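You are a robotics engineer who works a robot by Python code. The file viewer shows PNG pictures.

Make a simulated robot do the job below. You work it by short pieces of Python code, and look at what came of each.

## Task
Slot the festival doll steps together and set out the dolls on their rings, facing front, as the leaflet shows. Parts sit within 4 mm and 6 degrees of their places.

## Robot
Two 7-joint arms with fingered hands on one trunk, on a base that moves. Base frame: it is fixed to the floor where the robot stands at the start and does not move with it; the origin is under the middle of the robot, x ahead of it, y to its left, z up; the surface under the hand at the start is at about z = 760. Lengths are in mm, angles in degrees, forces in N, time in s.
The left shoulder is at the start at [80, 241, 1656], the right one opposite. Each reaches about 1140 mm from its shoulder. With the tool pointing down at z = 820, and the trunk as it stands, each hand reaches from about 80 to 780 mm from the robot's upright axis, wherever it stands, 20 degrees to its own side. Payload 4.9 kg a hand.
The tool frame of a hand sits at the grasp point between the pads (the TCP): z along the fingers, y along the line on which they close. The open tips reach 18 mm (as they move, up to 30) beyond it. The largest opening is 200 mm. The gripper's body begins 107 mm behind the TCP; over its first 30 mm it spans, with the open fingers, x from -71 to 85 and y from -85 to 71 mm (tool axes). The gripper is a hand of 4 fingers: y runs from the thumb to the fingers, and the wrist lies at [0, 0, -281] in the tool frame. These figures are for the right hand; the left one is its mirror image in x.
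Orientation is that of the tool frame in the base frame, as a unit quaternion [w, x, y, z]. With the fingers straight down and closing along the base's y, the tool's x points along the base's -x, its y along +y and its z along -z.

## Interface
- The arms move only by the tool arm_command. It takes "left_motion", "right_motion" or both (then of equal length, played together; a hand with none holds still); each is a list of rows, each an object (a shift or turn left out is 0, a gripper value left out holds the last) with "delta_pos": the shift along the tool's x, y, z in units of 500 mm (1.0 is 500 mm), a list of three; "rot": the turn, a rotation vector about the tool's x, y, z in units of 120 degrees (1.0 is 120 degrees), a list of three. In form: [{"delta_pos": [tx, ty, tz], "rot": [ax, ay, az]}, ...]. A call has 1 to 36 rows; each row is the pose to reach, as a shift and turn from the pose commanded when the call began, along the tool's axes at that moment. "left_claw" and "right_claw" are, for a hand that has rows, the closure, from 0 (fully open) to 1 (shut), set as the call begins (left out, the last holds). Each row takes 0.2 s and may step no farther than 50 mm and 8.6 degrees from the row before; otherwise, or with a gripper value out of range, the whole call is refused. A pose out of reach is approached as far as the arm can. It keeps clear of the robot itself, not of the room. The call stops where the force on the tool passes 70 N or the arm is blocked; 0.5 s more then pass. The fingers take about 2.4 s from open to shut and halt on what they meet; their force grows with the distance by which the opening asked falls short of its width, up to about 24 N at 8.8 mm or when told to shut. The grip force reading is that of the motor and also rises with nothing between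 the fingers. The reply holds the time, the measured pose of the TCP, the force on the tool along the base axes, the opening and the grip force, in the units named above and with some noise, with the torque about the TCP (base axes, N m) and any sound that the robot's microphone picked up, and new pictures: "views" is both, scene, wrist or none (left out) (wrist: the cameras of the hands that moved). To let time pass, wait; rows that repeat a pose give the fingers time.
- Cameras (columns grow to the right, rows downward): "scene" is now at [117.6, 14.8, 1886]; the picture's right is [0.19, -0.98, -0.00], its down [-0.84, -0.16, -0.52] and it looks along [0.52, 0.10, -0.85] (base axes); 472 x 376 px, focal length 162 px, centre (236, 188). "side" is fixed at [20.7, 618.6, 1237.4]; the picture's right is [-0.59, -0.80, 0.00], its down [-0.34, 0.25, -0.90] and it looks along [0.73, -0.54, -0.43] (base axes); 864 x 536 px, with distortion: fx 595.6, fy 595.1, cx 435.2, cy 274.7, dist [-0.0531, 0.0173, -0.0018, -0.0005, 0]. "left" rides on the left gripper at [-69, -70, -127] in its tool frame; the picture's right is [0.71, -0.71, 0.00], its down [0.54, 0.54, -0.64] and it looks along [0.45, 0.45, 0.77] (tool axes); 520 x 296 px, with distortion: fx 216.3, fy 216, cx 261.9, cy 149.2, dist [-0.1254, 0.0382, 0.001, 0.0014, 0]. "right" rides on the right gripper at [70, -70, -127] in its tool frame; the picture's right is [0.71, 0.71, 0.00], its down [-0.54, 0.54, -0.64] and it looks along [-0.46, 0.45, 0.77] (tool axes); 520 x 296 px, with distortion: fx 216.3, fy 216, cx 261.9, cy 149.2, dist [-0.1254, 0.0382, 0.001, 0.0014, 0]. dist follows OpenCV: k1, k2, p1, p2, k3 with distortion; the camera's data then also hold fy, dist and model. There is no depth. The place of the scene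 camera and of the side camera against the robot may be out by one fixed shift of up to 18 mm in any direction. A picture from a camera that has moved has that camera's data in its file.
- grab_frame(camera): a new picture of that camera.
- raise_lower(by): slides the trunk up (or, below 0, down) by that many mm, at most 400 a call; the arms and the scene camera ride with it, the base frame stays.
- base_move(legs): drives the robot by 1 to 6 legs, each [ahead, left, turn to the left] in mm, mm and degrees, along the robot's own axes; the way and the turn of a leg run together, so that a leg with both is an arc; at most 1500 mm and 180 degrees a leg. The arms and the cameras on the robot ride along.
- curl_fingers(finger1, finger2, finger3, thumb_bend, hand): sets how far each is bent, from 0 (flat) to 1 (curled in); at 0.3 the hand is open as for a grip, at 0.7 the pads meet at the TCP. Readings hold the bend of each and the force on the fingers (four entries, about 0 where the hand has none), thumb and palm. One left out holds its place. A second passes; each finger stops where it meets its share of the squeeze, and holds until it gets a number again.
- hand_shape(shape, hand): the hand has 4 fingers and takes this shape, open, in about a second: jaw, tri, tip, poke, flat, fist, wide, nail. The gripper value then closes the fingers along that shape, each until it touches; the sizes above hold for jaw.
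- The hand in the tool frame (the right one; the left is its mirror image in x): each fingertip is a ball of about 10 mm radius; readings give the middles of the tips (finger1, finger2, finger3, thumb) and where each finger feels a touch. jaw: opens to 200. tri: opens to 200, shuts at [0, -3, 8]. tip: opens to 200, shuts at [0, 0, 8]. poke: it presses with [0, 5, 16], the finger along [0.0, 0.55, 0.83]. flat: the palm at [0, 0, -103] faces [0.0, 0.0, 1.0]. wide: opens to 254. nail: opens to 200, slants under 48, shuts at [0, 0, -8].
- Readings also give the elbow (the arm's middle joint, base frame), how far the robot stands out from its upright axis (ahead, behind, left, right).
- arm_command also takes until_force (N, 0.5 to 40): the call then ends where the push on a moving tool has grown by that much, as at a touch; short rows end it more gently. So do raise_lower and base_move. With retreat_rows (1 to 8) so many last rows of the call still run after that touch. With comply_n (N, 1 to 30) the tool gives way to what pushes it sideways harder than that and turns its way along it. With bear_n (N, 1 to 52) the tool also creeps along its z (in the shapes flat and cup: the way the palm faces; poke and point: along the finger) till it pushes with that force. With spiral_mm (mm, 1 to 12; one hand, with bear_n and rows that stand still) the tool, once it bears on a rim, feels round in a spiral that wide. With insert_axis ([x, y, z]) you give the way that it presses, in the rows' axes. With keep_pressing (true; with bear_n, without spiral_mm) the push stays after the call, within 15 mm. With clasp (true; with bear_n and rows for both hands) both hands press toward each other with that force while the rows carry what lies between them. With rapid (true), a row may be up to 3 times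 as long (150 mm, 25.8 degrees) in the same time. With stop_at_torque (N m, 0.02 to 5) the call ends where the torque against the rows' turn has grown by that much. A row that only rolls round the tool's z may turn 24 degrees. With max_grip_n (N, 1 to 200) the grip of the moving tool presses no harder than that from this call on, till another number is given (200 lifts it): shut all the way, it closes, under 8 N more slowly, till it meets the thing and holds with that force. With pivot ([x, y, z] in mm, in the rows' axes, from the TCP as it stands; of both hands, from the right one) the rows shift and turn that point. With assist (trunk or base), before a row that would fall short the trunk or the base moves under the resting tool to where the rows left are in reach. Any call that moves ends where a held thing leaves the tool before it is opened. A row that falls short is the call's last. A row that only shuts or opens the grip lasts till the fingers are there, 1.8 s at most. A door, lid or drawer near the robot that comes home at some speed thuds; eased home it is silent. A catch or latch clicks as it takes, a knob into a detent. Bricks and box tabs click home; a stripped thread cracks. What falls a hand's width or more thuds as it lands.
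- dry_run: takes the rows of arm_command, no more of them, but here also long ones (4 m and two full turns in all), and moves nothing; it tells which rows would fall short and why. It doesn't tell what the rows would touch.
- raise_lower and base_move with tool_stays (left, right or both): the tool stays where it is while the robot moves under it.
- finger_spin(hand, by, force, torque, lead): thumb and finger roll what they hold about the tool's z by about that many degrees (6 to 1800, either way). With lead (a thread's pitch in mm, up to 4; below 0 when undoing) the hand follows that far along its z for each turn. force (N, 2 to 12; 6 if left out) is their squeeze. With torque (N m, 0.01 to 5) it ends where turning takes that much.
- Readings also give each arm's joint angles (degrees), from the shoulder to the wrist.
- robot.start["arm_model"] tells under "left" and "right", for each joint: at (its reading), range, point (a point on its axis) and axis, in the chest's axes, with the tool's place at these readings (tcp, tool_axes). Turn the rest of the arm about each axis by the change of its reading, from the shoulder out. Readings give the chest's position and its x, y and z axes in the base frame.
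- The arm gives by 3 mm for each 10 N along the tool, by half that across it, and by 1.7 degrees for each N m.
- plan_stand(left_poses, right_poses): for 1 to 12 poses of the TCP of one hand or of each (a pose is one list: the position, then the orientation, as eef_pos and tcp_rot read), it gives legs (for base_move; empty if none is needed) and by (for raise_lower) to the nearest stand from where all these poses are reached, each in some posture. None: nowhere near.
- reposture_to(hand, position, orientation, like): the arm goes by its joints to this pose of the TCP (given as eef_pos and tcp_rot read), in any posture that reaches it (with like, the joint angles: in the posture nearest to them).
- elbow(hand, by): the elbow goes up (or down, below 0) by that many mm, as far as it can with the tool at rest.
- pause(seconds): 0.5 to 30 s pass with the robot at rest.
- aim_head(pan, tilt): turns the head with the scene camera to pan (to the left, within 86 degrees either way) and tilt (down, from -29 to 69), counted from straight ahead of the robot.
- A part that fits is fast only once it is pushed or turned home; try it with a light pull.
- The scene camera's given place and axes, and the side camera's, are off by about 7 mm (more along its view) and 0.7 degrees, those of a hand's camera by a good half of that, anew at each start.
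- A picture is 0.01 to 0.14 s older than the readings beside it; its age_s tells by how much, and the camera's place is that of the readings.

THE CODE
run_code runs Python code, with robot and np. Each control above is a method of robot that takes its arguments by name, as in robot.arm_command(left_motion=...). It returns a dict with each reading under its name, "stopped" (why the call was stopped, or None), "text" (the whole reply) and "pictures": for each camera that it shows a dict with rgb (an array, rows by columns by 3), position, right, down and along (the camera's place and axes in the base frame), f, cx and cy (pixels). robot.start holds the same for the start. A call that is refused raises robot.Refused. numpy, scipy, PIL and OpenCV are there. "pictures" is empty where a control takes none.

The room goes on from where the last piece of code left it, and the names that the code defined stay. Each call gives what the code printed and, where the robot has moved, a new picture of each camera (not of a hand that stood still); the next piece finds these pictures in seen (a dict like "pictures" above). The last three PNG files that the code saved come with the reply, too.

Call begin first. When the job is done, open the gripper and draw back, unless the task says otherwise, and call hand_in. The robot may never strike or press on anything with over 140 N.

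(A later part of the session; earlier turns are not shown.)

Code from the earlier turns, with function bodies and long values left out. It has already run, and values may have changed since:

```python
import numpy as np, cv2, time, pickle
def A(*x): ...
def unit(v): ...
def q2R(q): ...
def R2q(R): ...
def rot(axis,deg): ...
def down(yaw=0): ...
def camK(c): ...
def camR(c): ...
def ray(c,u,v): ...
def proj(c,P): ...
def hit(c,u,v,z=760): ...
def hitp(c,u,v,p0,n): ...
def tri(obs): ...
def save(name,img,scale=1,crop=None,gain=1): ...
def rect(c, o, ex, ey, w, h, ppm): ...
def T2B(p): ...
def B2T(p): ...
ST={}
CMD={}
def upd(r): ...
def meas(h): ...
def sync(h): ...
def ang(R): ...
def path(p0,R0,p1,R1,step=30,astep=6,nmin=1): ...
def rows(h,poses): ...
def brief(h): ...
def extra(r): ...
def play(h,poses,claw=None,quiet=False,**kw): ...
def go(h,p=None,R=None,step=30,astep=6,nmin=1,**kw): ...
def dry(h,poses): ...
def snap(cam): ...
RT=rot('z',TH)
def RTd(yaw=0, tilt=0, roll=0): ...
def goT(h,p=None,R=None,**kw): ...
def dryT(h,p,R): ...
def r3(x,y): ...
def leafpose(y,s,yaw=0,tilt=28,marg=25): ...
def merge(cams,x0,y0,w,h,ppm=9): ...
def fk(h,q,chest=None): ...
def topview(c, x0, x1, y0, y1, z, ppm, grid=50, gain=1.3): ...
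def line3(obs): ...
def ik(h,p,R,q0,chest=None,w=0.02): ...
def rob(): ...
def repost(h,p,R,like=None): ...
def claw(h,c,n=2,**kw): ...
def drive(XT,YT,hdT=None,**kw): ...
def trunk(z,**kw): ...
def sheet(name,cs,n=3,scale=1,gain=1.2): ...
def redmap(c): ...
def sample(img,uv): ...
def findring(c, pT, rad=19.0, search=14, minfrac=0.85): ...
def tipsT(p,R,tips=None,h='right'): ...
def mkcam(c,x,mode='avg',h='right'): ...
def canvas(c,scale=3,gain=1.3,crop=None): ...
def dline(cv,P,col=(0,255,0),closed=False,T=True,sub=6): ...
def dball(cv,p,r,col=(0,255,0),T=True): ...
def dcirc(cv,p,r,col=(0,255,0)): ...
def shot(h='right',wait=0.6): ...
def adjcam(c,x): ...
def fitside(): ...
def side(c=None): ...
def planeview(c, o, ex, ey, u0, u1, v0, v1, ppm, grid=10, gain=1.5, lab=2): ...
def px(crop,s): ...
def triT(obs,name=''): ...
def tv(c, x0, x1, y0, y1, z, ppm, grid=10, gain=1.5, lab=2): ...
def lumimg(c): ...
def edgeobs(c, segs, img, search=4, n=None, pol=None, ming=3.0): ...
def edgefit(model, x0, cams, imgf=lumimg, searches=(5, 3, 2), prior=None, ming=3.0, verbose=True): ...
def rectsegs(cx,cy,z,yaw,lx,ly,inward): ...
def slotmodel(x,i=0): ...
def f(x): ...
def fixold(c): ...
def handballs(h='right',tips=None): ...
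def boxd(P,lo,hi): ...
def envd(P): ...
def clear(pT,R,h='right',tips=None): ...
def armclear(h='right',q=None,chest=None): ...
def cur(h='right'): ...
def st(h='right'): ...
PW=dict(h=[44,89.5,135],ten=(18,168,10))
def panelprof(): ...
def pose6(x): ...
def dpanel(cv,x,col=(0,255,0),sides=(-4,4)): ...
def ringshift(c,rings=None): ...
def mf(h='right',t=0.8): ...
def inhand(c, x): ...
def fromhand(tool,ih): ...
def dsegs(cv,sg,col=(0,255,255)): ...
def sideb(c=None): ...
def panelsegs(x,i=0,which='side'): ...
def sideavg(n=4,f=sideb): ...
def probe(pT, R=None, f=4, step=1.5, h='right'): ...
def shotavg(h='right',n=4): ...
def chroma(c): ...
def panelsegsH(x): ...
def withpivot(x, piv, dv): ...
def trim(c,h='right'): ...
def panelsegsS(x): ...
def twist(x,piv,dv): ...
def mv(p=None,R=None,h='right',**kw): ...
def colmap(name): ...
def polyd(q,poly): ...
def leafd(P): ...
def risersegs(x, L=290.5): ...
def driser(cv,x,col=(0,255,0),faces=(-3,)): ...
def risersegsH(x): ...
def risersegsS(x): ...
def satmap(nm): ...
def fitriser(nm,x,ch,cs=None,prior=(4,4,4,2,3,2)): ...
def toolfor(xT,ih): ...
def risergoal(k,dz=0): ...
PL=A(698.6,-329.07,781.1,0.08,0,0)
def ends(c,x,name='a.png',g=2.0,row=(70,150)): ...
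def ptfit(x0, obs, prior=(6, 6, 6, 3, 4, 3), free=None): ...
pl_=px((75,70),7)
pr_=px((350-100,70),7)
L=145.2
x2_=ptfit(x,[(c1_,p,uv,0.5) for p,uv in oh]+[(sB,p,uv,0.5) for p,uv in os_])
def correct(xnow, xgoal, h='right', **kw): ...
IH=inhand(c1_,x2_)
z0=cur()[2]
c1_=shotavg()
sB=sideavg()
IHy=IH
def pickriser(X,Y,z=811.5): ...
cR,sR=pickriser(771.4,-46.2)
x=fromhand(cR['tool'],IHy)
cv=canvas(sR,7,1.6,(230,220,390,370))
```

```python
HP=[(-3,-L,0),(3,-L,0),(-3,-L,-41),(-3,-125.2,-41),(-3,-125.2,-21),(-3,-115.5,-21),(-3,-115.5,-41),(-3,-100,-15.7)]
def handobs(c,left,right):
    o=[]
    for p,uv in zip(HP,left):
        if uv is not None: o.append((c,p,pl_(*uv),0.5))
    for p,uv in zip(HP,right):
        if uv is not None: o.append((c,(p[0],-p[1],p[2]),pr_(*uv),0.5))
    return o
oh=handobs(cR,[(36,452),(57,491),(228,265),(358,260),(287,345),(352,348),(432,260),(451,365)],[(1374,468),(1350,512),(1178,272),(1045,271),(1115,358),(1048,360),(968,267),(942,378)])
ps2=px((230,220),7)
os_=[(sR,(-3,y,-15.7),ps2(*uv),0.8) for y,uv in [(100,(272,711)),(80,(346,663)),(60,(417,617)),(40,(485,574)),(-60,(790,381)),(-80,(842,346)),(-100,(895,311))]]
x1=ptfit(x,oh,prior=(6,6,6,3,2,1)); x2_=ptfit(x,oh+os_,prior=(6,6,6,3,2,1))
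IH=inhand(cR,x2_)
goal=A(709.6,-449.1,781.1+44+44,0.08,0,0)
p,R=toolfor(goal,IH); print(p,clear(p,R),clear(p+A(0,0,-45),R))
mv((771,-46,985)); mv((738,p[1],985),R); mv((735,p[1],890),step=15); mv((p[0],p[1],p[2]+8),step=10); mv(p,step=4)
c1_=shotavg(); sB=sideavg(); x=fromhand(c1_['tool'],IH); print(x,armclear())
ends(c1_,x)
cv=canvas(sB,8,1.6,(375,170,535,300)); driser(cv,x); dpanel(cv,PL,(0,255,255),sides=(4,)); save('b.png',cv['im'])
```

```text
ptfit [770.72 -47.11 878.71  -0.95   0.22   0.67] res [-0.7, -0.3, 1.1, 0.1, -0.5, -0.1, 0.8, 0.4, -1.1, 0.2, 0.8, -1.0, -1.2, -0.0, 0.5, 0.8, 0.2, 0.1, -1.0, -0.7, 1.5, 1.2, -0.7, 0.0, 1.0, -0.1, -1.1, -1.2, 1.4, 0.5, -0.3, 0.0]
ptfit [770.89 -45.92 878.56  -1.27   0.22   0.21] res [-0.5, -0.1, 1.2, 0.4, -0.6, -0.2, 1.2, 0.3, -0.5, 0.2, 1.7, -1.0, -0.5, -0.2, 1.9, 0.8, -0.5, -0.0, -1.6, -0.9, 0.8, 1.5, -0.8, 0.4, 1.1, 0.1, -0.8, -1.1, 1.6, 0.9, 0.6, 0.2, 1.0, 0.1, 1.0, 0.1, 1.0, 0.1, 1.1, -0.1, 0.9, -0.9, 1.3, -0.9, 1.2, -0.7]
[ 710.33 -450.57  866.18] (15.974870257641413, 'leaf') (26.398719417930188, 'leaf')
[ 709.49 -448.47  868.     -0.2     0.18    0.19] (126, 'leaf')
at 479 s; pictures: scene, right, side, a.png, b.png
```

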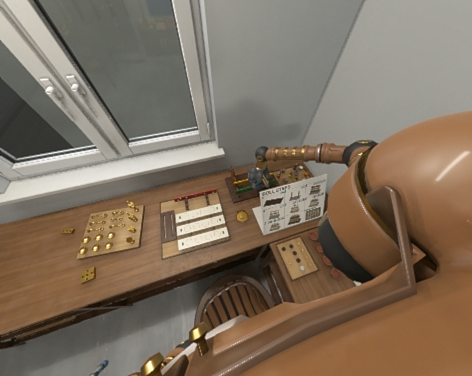

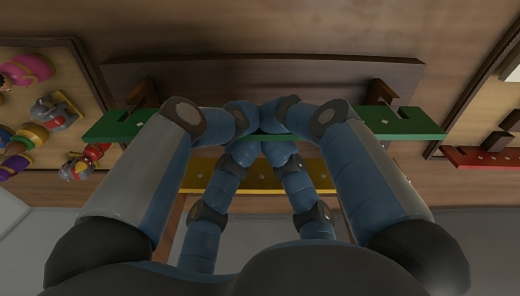

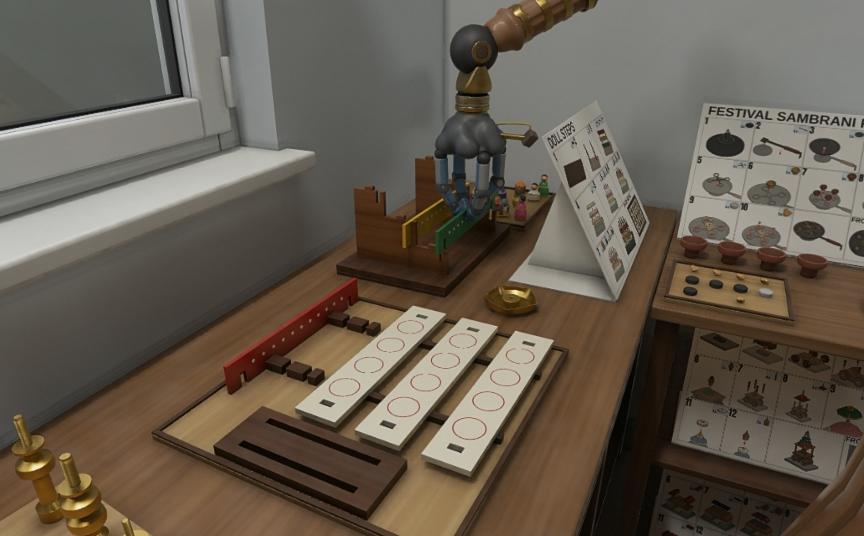

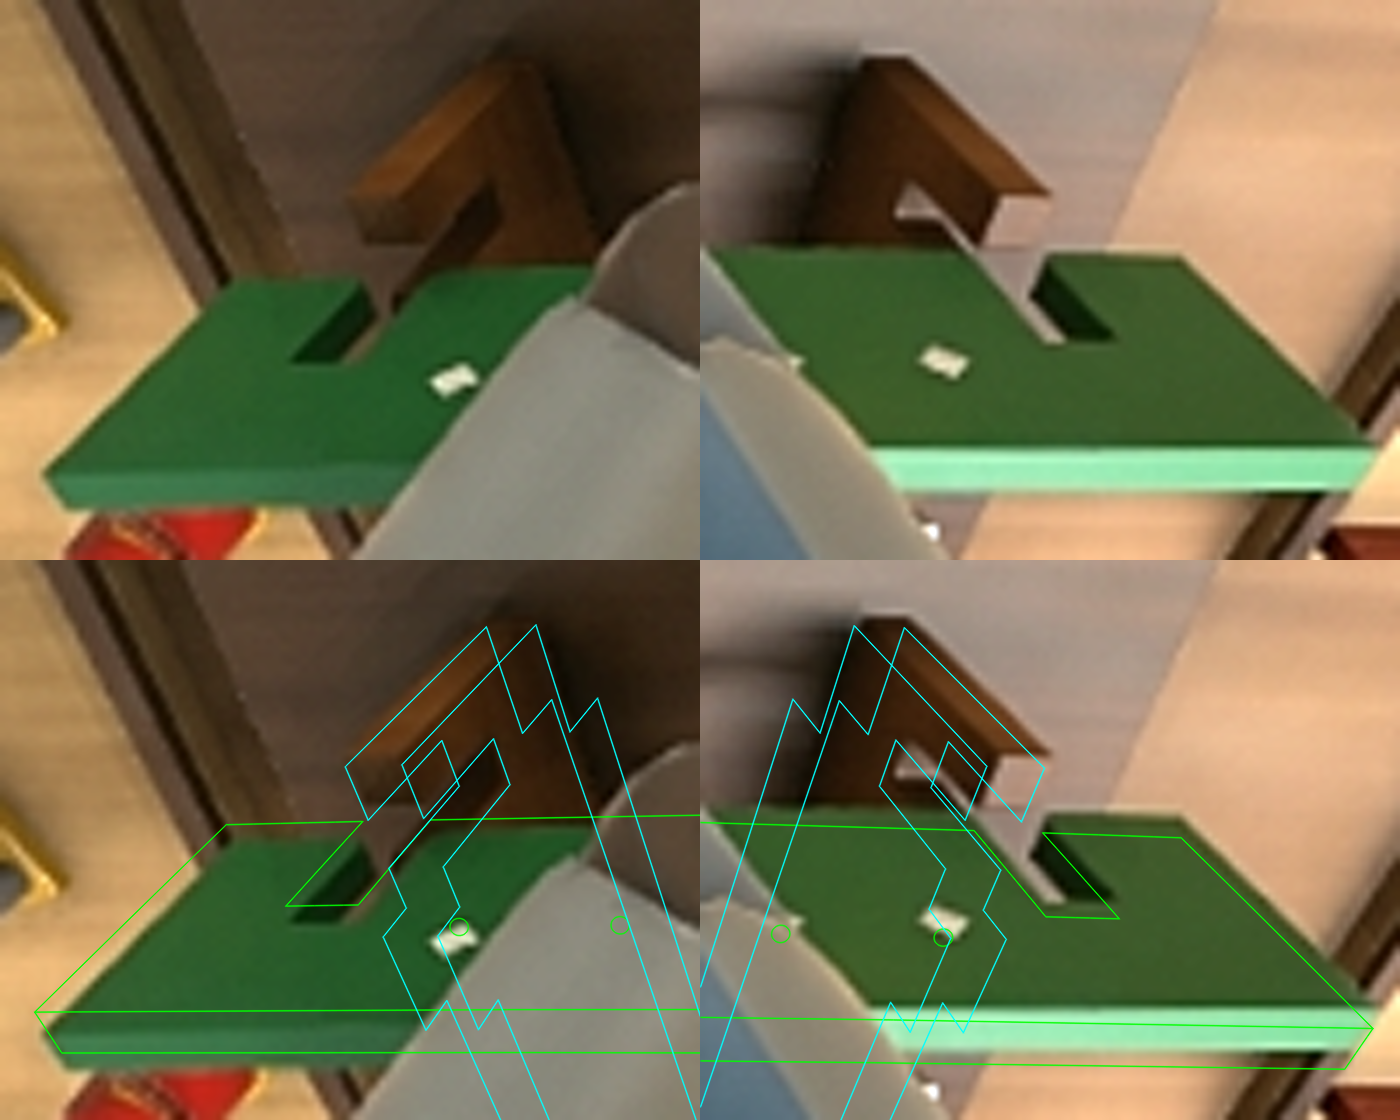

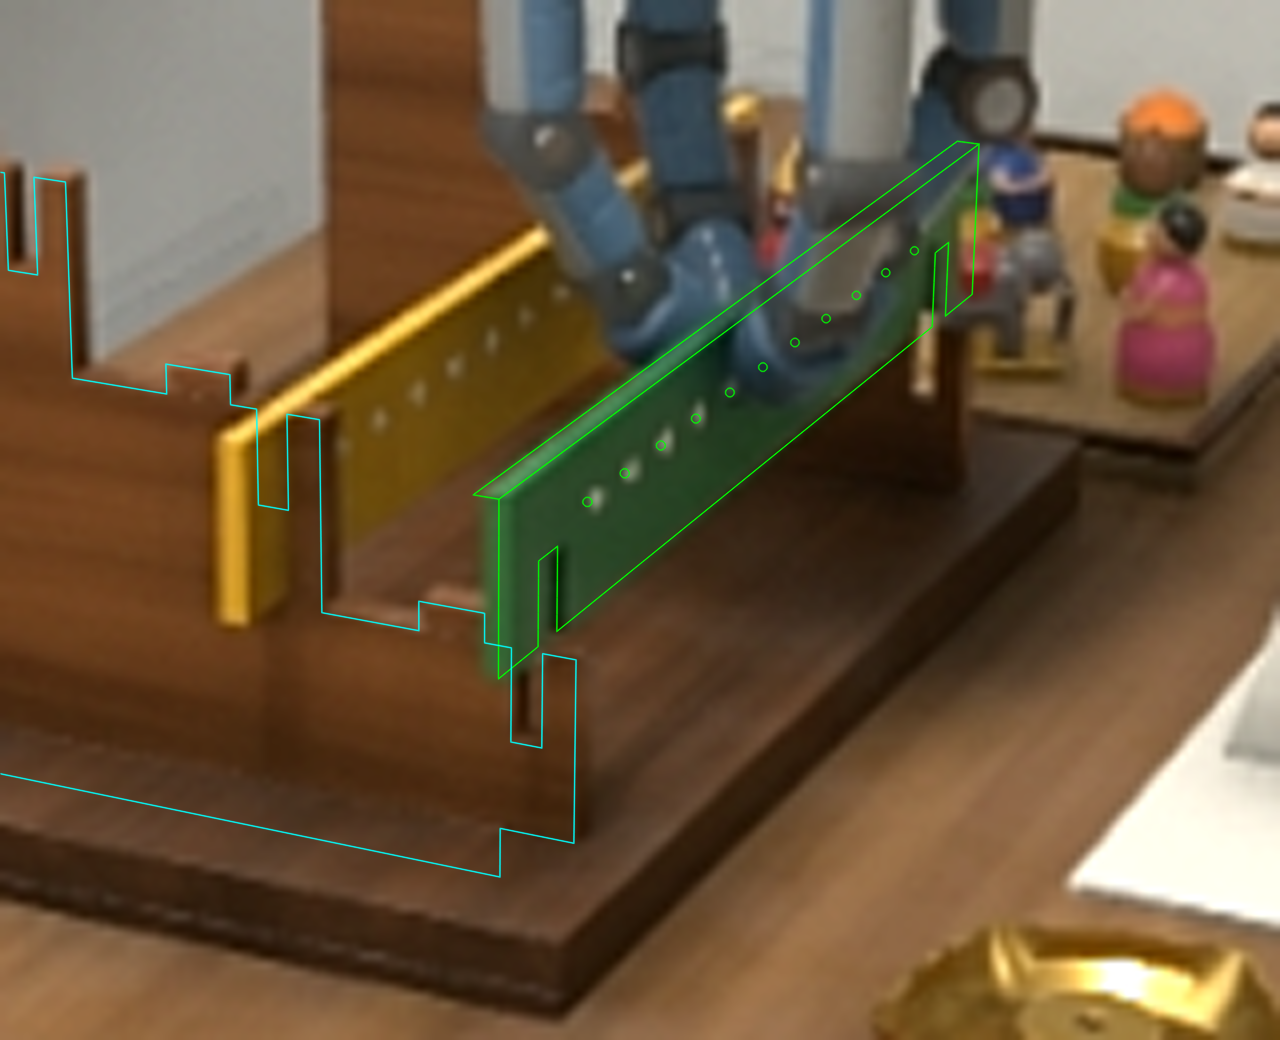

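```python
oh=handobs(c1_,[(42,473),(67,509),(232,279),(360,277),(290,362),(358,364),(435,272),(454,380)],[(1377,445),(1352,490),(1182,257),(1048,254),(1117,342),(1050,345),(972,252),(944,363)])
ps2=px((375,170),8)
os_=[(sB,(-3,y,-15.7),ps2(*uv),0.8) for y,uv in [(100,(596,499)),(80,(631,469)),(60,(665,441)),(40,(699,415))]]
x1=ptfit(x,oh,prior=(6,6,6,3,2,0.7)); x2_=ptfit(x,oh+os_,prior=(6,6,6,3,2,0.7))
def posts(c,left,right,k):
    zt=781.1+PW['h'][k]
    a=np.mean([B2T(hit(c,*pl_(*uv),zt)) for uv in left],0); b=np.mean([B2T(hit(c,*pr_(*uv),zt)) for uv in right],0)
    print('post centres',a,b); return a,b
a,b=posts(c1_,[(347,194),(403,196),(424,245),(367,243)],[(997,195),(1053,194),(983,246),(1037,247)],0)
goal=A((a[0]+b[0])/2+7.8,(a[1]+b[1])/2,x2_[2]-1,-np.degrees((b[0]-a[0])/240.7),0,0); print(goal)
IH=inhand(c1_,x2_); correct(x2_,goal,step=3)
c1_=shotavg(); x=fromhand(c1_['tool'],IH); print(x); ends(c1_,x)
```

```text
ptfit [ 709.51 -449.17  867.9     0.9     0.38    0.16] res [-0.2, -0.6, 0.6, 0.6, -0.8, 0.7, 1.0, -0.3, -0.7, -0.1, 0.3, -1.3, -1.3, 0.4, 0.9, 0.3, 0.4, 0.7, -0.3, -0.3, 0.6, 0.1, -1.3, 0.2, 1.1, -0.4, -1.1, -1.5, 0.5, 0.5, -0.3, 0.2]
ptfit [ 709.52 -449.27  867.93    0.92    0.4     0.2 ] res [-0.2, -0.6, 0.6, 0.6, -0.8, 0.7, 1.0, -0.3, -0.7, -0.1, 0.2, -1.3, -1.4, 0.4, 0.8, 0.3, 0.5, 0.8, -0.3, -0.2, 0.7, 0.1, -1.3, 0.3, 1.1, -0.4, -1.1, -1.5, 0.5, 0.5, -0.3, 0.3, 0.1, 0.2, 0.2, 0.4, 0.3, 0.4, 0.2, 0.2]
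post centres [ 700.75 -568.92  825.1 ] [ 700.61 -327.95  825.1 ]
[ 708.48 -448.44  866.93    0.03    0.      0.  ]
[ 709.02 -448.51  866.41    0.42   -0.04    0.05]
at 480 s; pictures: scene, side, a.png
```

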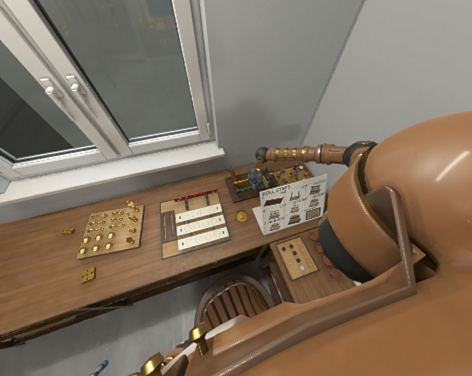

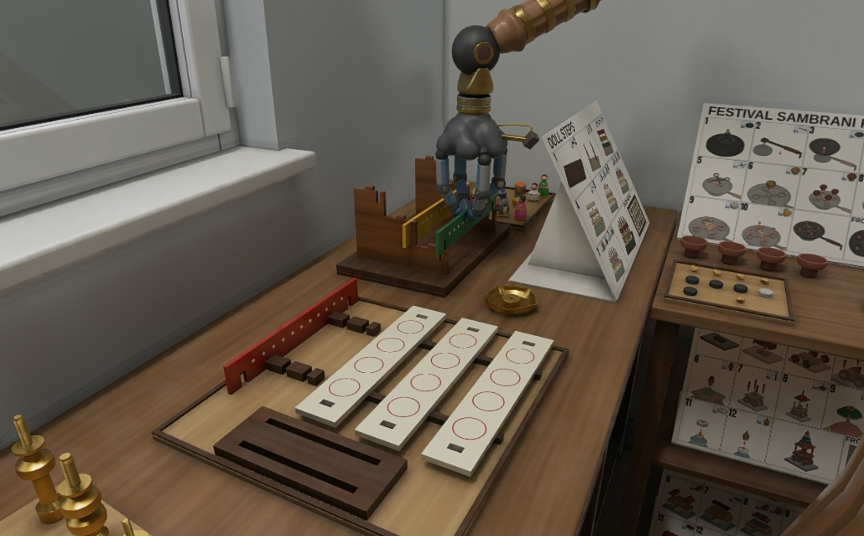

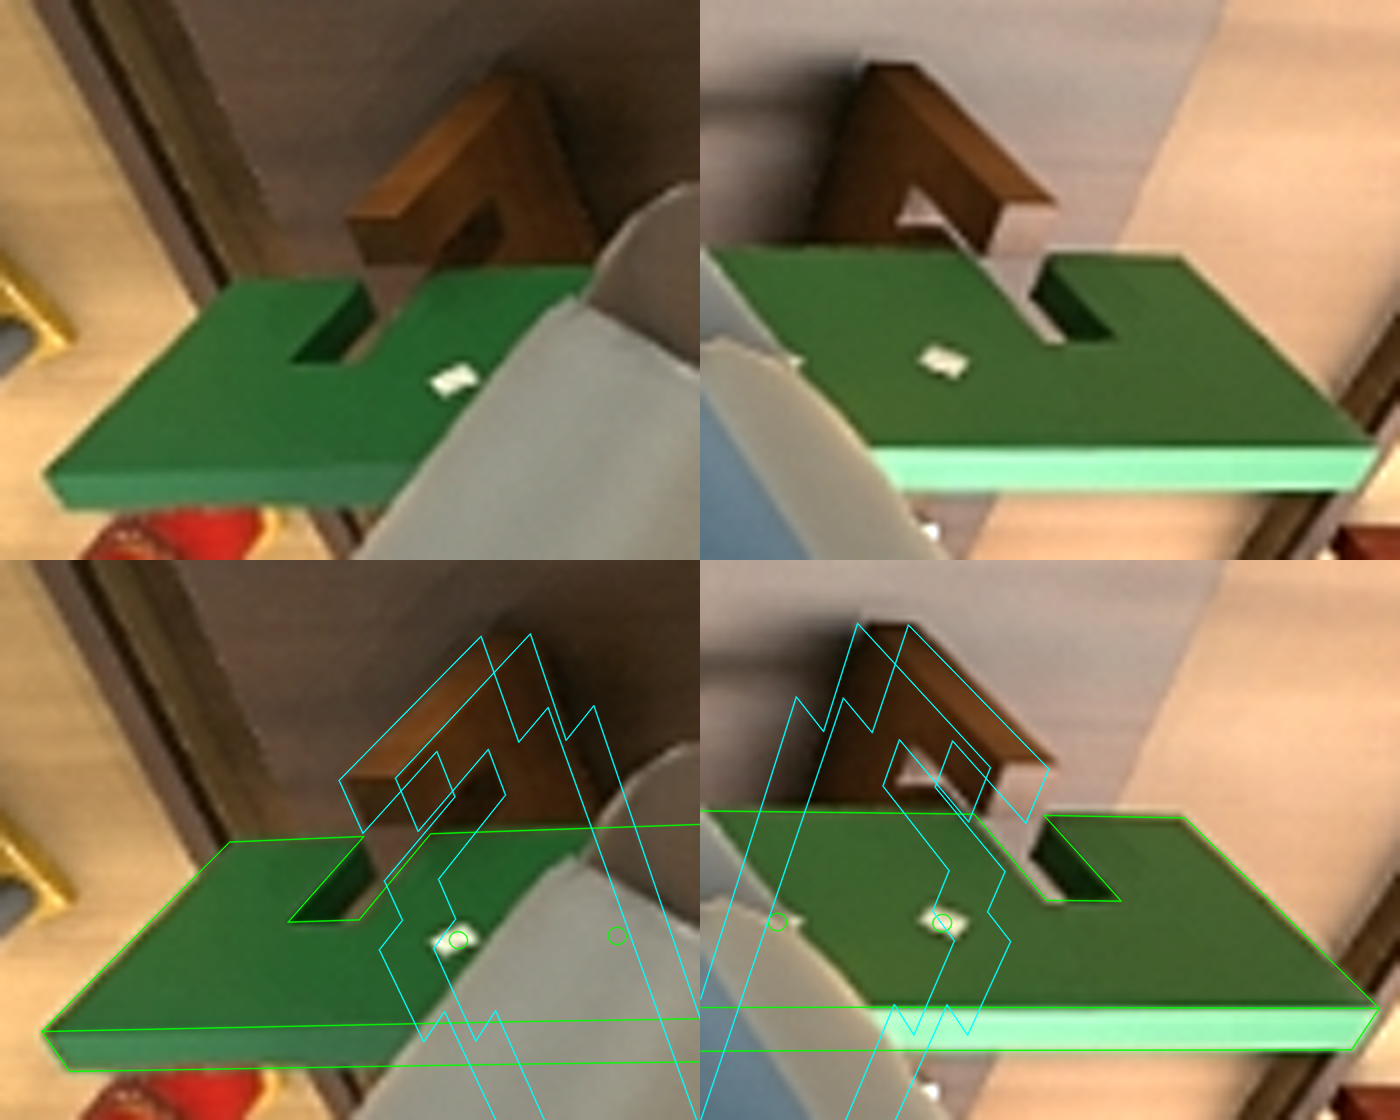

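```python
mv(cur()+A(0.3,0.1,0),rot('z',-0.35)@CMD['right'][1]); mf(t=.5)
z0=cur()[2]
h_=probe(cur()+A(0,0,-46),f=3,step=1.5); print('sunk',z0-cur()[2],mf())
c1_=shotavg(); sB=sideavg(); x=fromhand(c1_['tool'],IH); print(x)
ends(c1_,x)
cv=canvas(sB,8,1.6,(375,170,535,300)); driser(cv,risergoal(0)); save('b.png',cv['im'])
```

```text
probe HIT [ 710.62 -449.99  823.1 ] F [-0.31  1.98  0.7 ] tq [-0.03  0.03 -0.01] []
sunk 42.0929515188152 [ 0.08 -0.06  1.09]
[ 709.11 -448.55  825.25   -0.1     0.07    0.09]
at 489 s; pictures: scene, right, side, a.png, b.png
```

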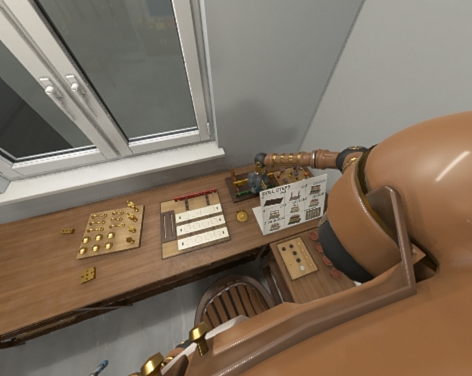

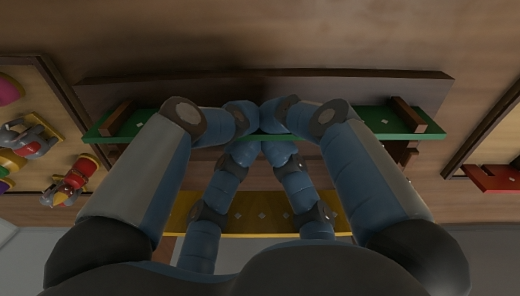

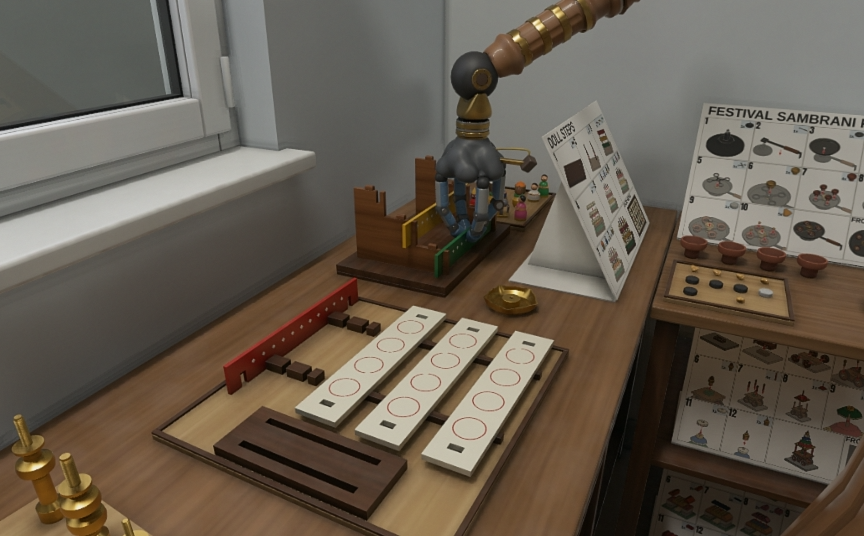

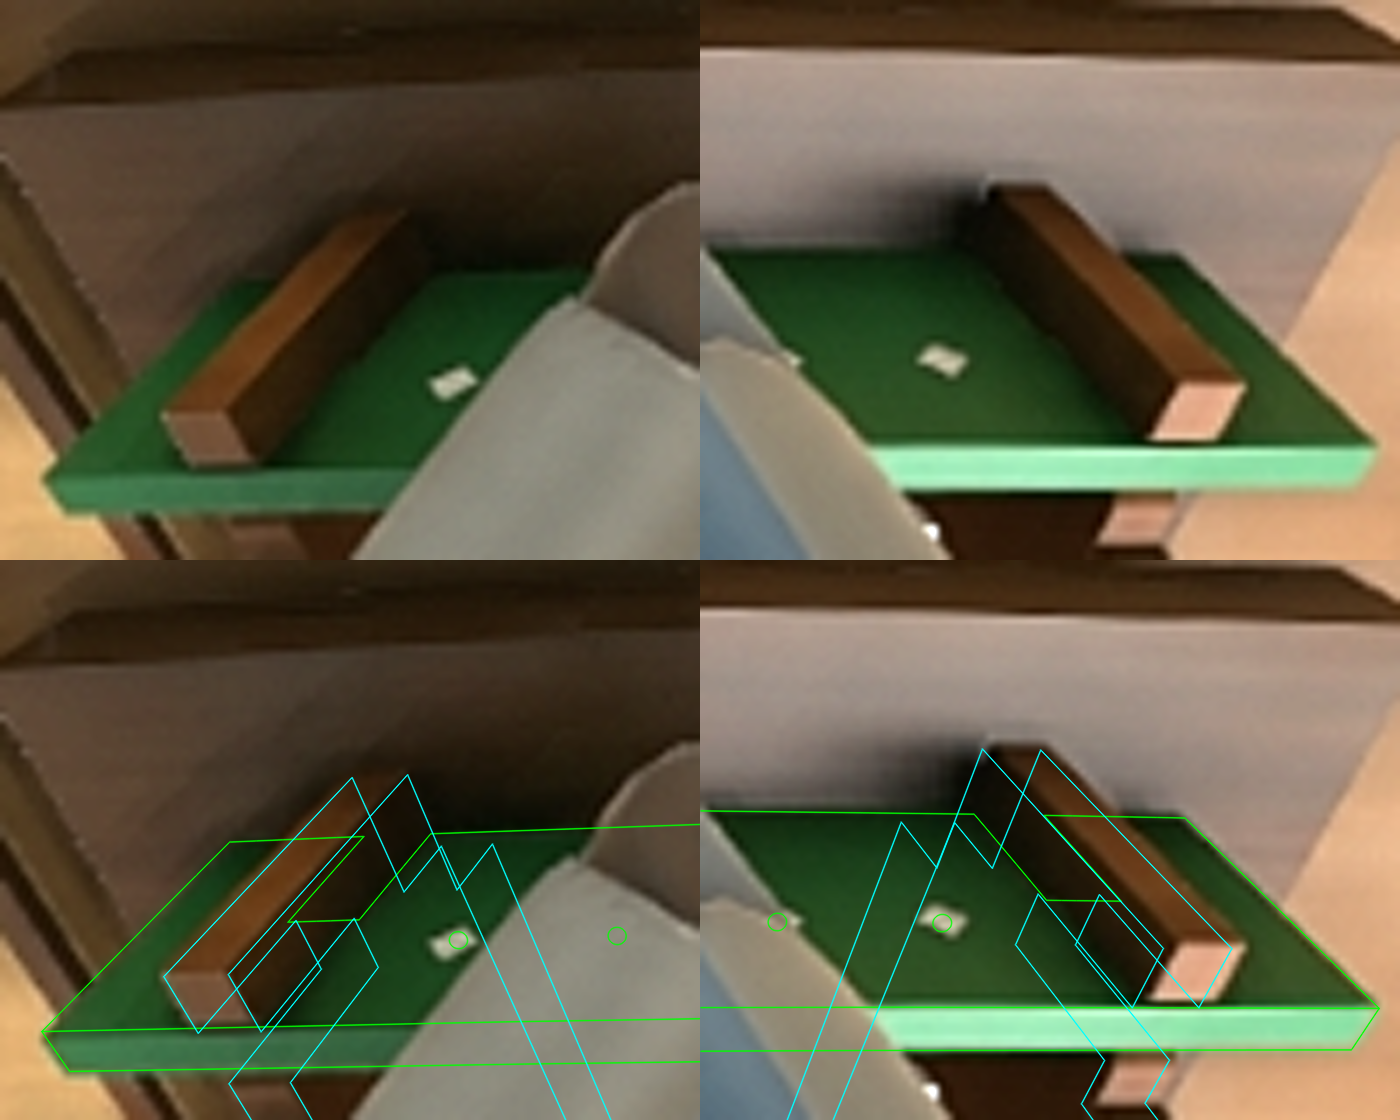

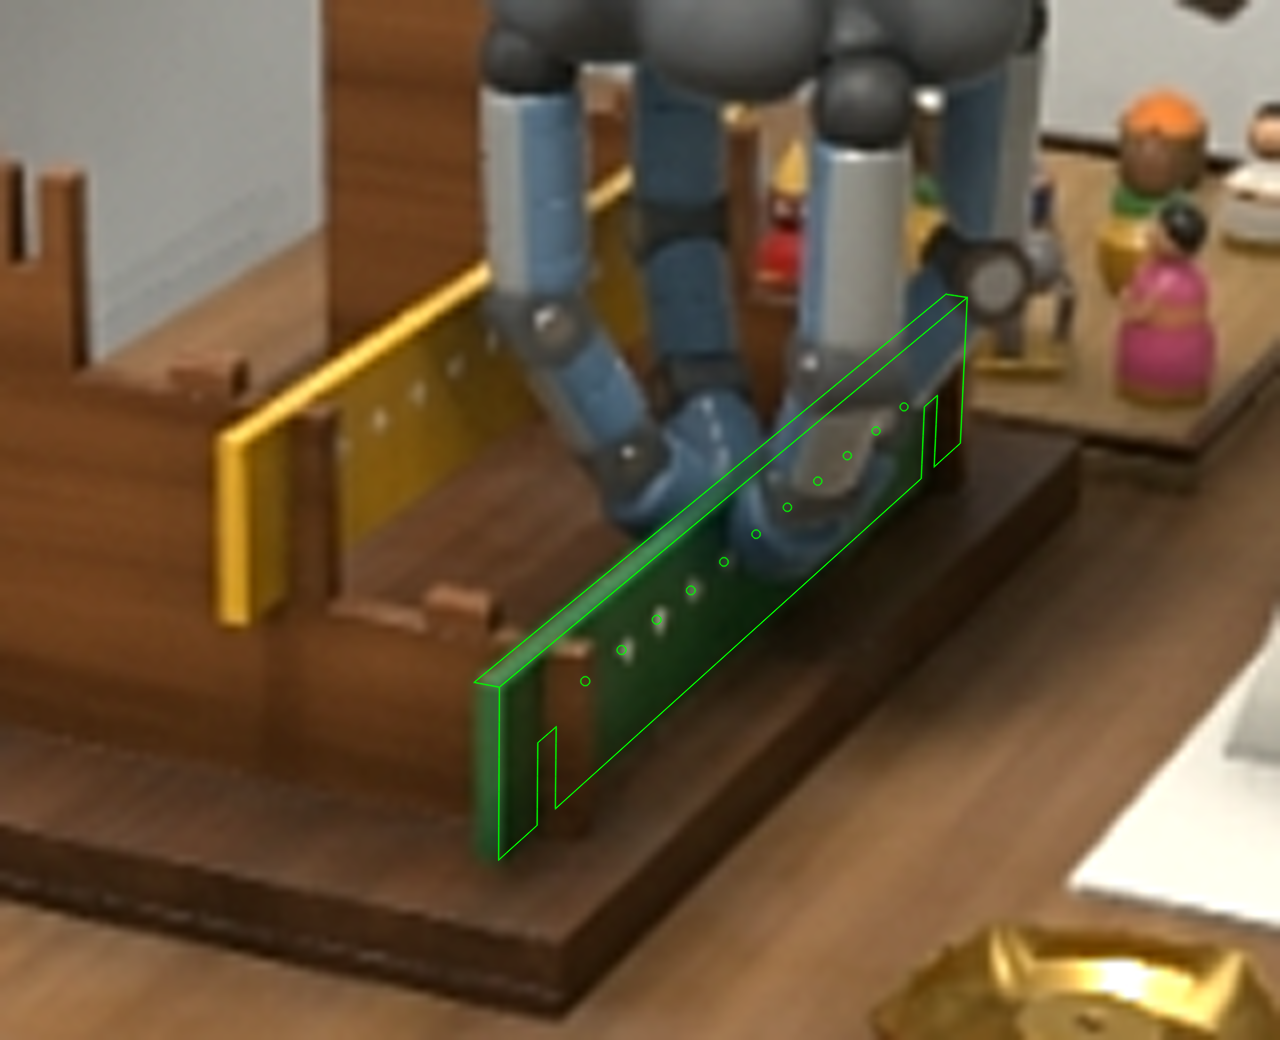

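```python
claw('right',0.895,n=3,quiet=True); print(ST['right_gripper_width'],ST['right_finger forces'],mf(t=.5))
probe(cur()+A(0,0,25),f=3,step=4)
mv(cur()+A(0,0,15)); mv((735,-450,895)); mv((740,-450,985),RTd(-46.6))
claw('right',0.87,quiet=True)
cR,sR=pickriser(806.8,-47.2,809.5)
IH=IHy
goal=A(833.6,-449.1,781.1+135+48,0.08,0,0)
p,R=toolfor(goal,IH); print(p,clear(p,R),clear(p+A(0,0,-45),R))
mv((806,-47,1005)); mv((806,-400,1005),R); mv((p[0],p[1],1000),R); mv(p,step=8)
c1_=shotavg(); sB=sideavg(); x=fromhand(c1_['tool'],IH); print(x,armclear())
ends(c1_,x,g=2.4)
cv=canvas(sB,8,1.6,(335,110,495,240)); driser(cv,x); save('b.png',cv['im'])
```

```text
21.4 [0.0, 0.0, 0.0, 0.0, 0.0, 0.0] [-0.37 -0.13 -0.28]
probe free [ 709.97 -449.3   847.5 ] F [ 0.57 -0.64  0.2 ] tq [ 0.01  0.03 -0.01] []
[806.75 -47.54 830.89]
probe free [806.87 -47.46 808.2 ] F [-0.08  0.27 -0.4 ] tq [-0.04  0.02 -0.01] []
right t=507.1 T=[806.68 -47.59 808.1 ] F_T=[-0.55 -0.39  0.  ] w=11.0 gf=15.5 J=[18.3, 61.7, -103.5, 53.3, 73.1, -63.4, 11.1] elbT=[ 559.27 -321.83 1287.4 ] stop=None
   cmd [806.8 -47.2 809.5] tips [[11.7, -1.9, 6.5], [-2.6, 12.2, 6.7], [-13.3, 2.1, 7.4], [-0.2, -12.2, 7.0]] ff [12.2, 15.8, 14.3, 0.0, 15.5, 0.0] tq [-0.04  0.01 -0.04] {'right_touch': [[5.8, 1.4, 6.0], [0.6, 7.3, 7.3], [-7.7, -1.5, 6.5], [-2.4, -7.8, 7.2]]}
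probe free [807.73 -46.9  829.4 ] F [-0.23 -0.22 -0.8 ] tq [0.02 0.02 0.03] []
[-0.03 -0.16 -0.4 ]
[ 834.34 -451.25  960.81] (79.66002070544948, 'wall') (79.66002070544948, 'wall')
[ 834.   -448.16  962.69   -0.02    0.08   -0.05] (101, 'wall')
at 520 s; pictures: scene, right, side, a.png, b.png
```

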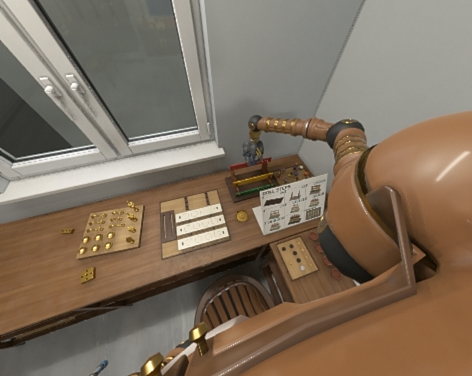

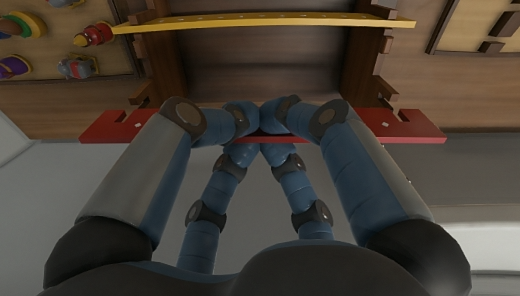

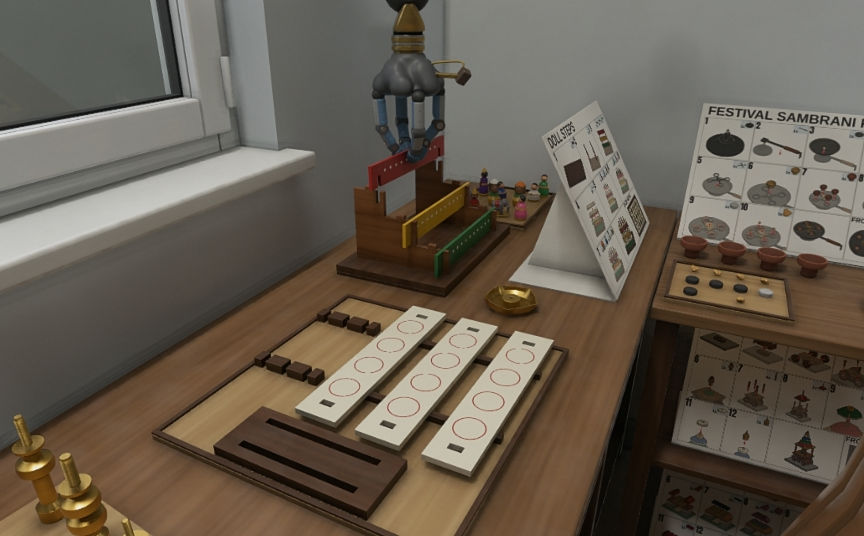

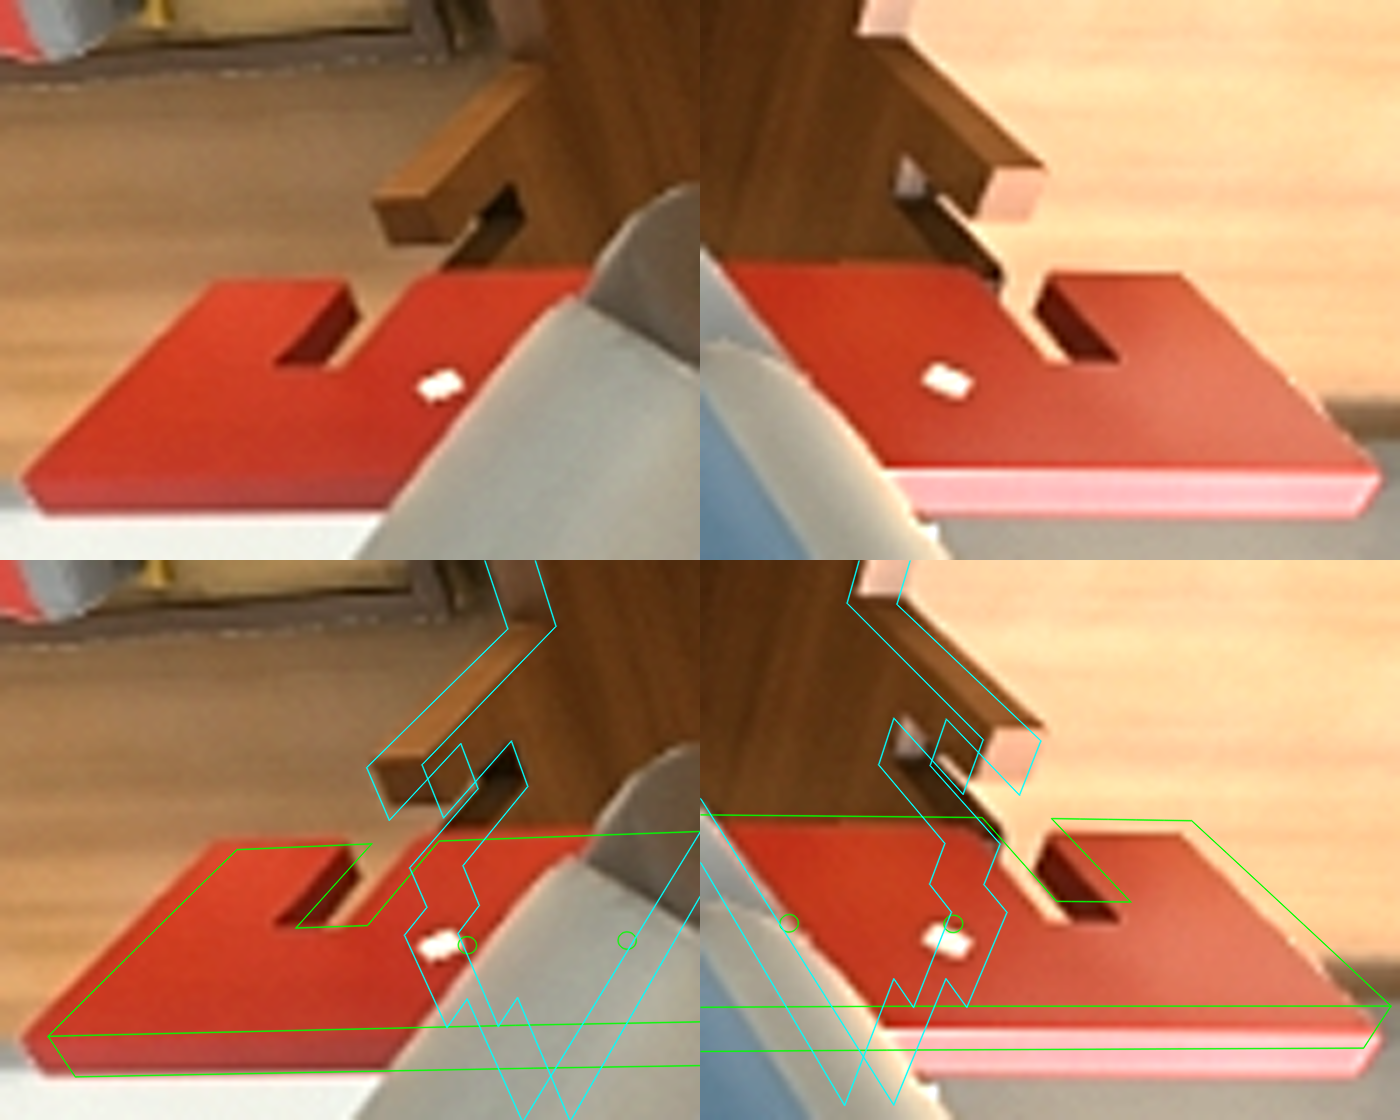

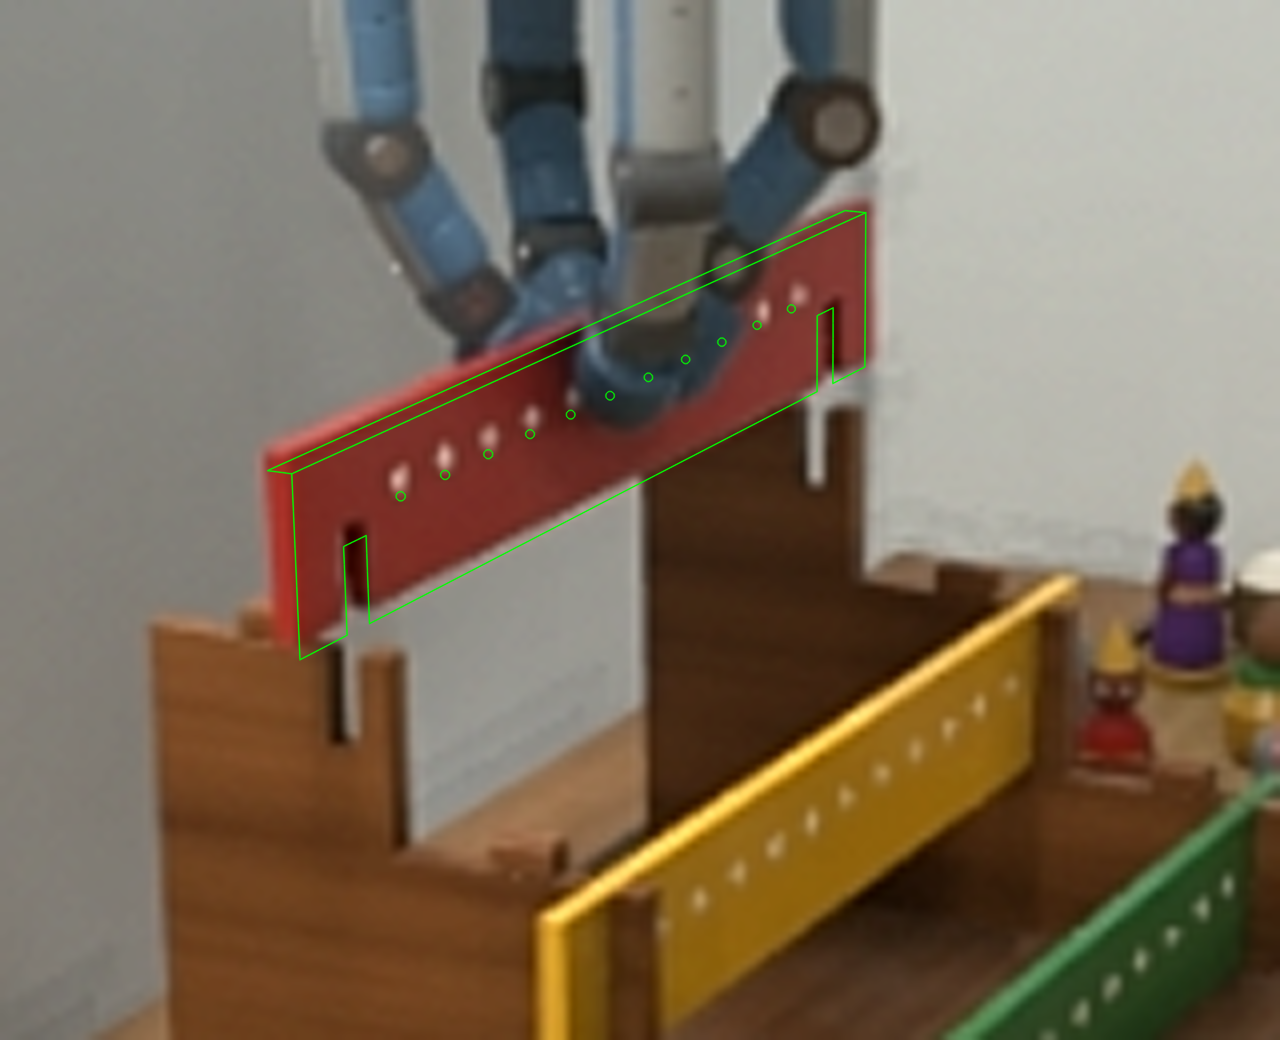

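```python
oh=handobs(c1_,[(20,479),(44,517),(215,280),(346,280),(272,365),(342,368),(418,275),(440,385)],[(1385,474),(1358,519),(1182,274),(1050,273),(1120,361),(1052,364),(972,268),(947,381)])
ps2=px((335,110),8)
os_=[(sB,(-3,y,-15.7),ps2(*uv),1.2) for y,uv in [(100,(399,479)),(80,(445,458)),(60,(489,437)),(40,(532,417)),(-80,(763,312)),(-100,(799,295))]]
x1=ptfit(x,oh,prior=(6,6,6,3,2,0.7)); x2_=ptfit(x,oh+os_,prior=(6,6,6,3,2,0.7))
a,b=posts(c1_,[(373,198),(428,198),(447,241),(391,243)],[(990,168),(1047,167),(975,219),(1031,220)],2)
goal=A((a[0]+b[0])/2+7.8,(a[1]+b[1])/2,916.1+42,-np.degrees((b[0]-a[0])/240.7),0,0); print(goal)
IH=inhand(c1_,x2_); correct(x2_,goal,step=3)
c1_=shotavg(); x=fromhand(c1_['tool'],IH); print(x); ends(c1_,x,g=2.4)
```

```text
ptfit [ 834.25 -450.23  964.88   -0.53    1.35    0.27] res [-0.3, -0.7, 1.0, -0.1, -0.8, 0.8, 0.6, -0.5, -0.5, 0.3, 0.1, -1.0, -0.7, 0.3, 0.4, 0.8, -0.3, -0.2, -0.8, -1.3, 2.1, 0.6, -0.7, -0.1, 1.5, 0.1, -0.6, -1.2, 1.6, 0.8, -0.3, 0.9]
ptfit [ 834.25 -450.2   964.89   -0.54    1.36    0.25] res [-0.3, -0.6, 0.9, -0.0, -0.9, 0.8, 0.5, -0.5, -0.6, 0.3, 0.1, -1.0, -0.7, 0.3, 0.4, 0.8, -0.3, -0.2, -0.8, -1.3, 2.1, 0.7, -0.6, -0.1, 1.5, 0.1, -0.5, -1.1, 1.6, 0.8, -0.2, 0.9, 0.2, 0.1, 0.1, 0.1, 0.1, 0.2, 0.0, 0.3, -0.0, 0.3, -0.1, 0.4]
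post centres [ 824.83 -568.21  916.1 ] [ 824.61 -328.28  916.1 ]
[ 832.52 -448.25  958.1     0.05    0.      0.  ]
[ 831.5  -449.86  958.8     0.33   -0.06   -0.14]
at 521 s; pictures: scene, right, side, a.png
```

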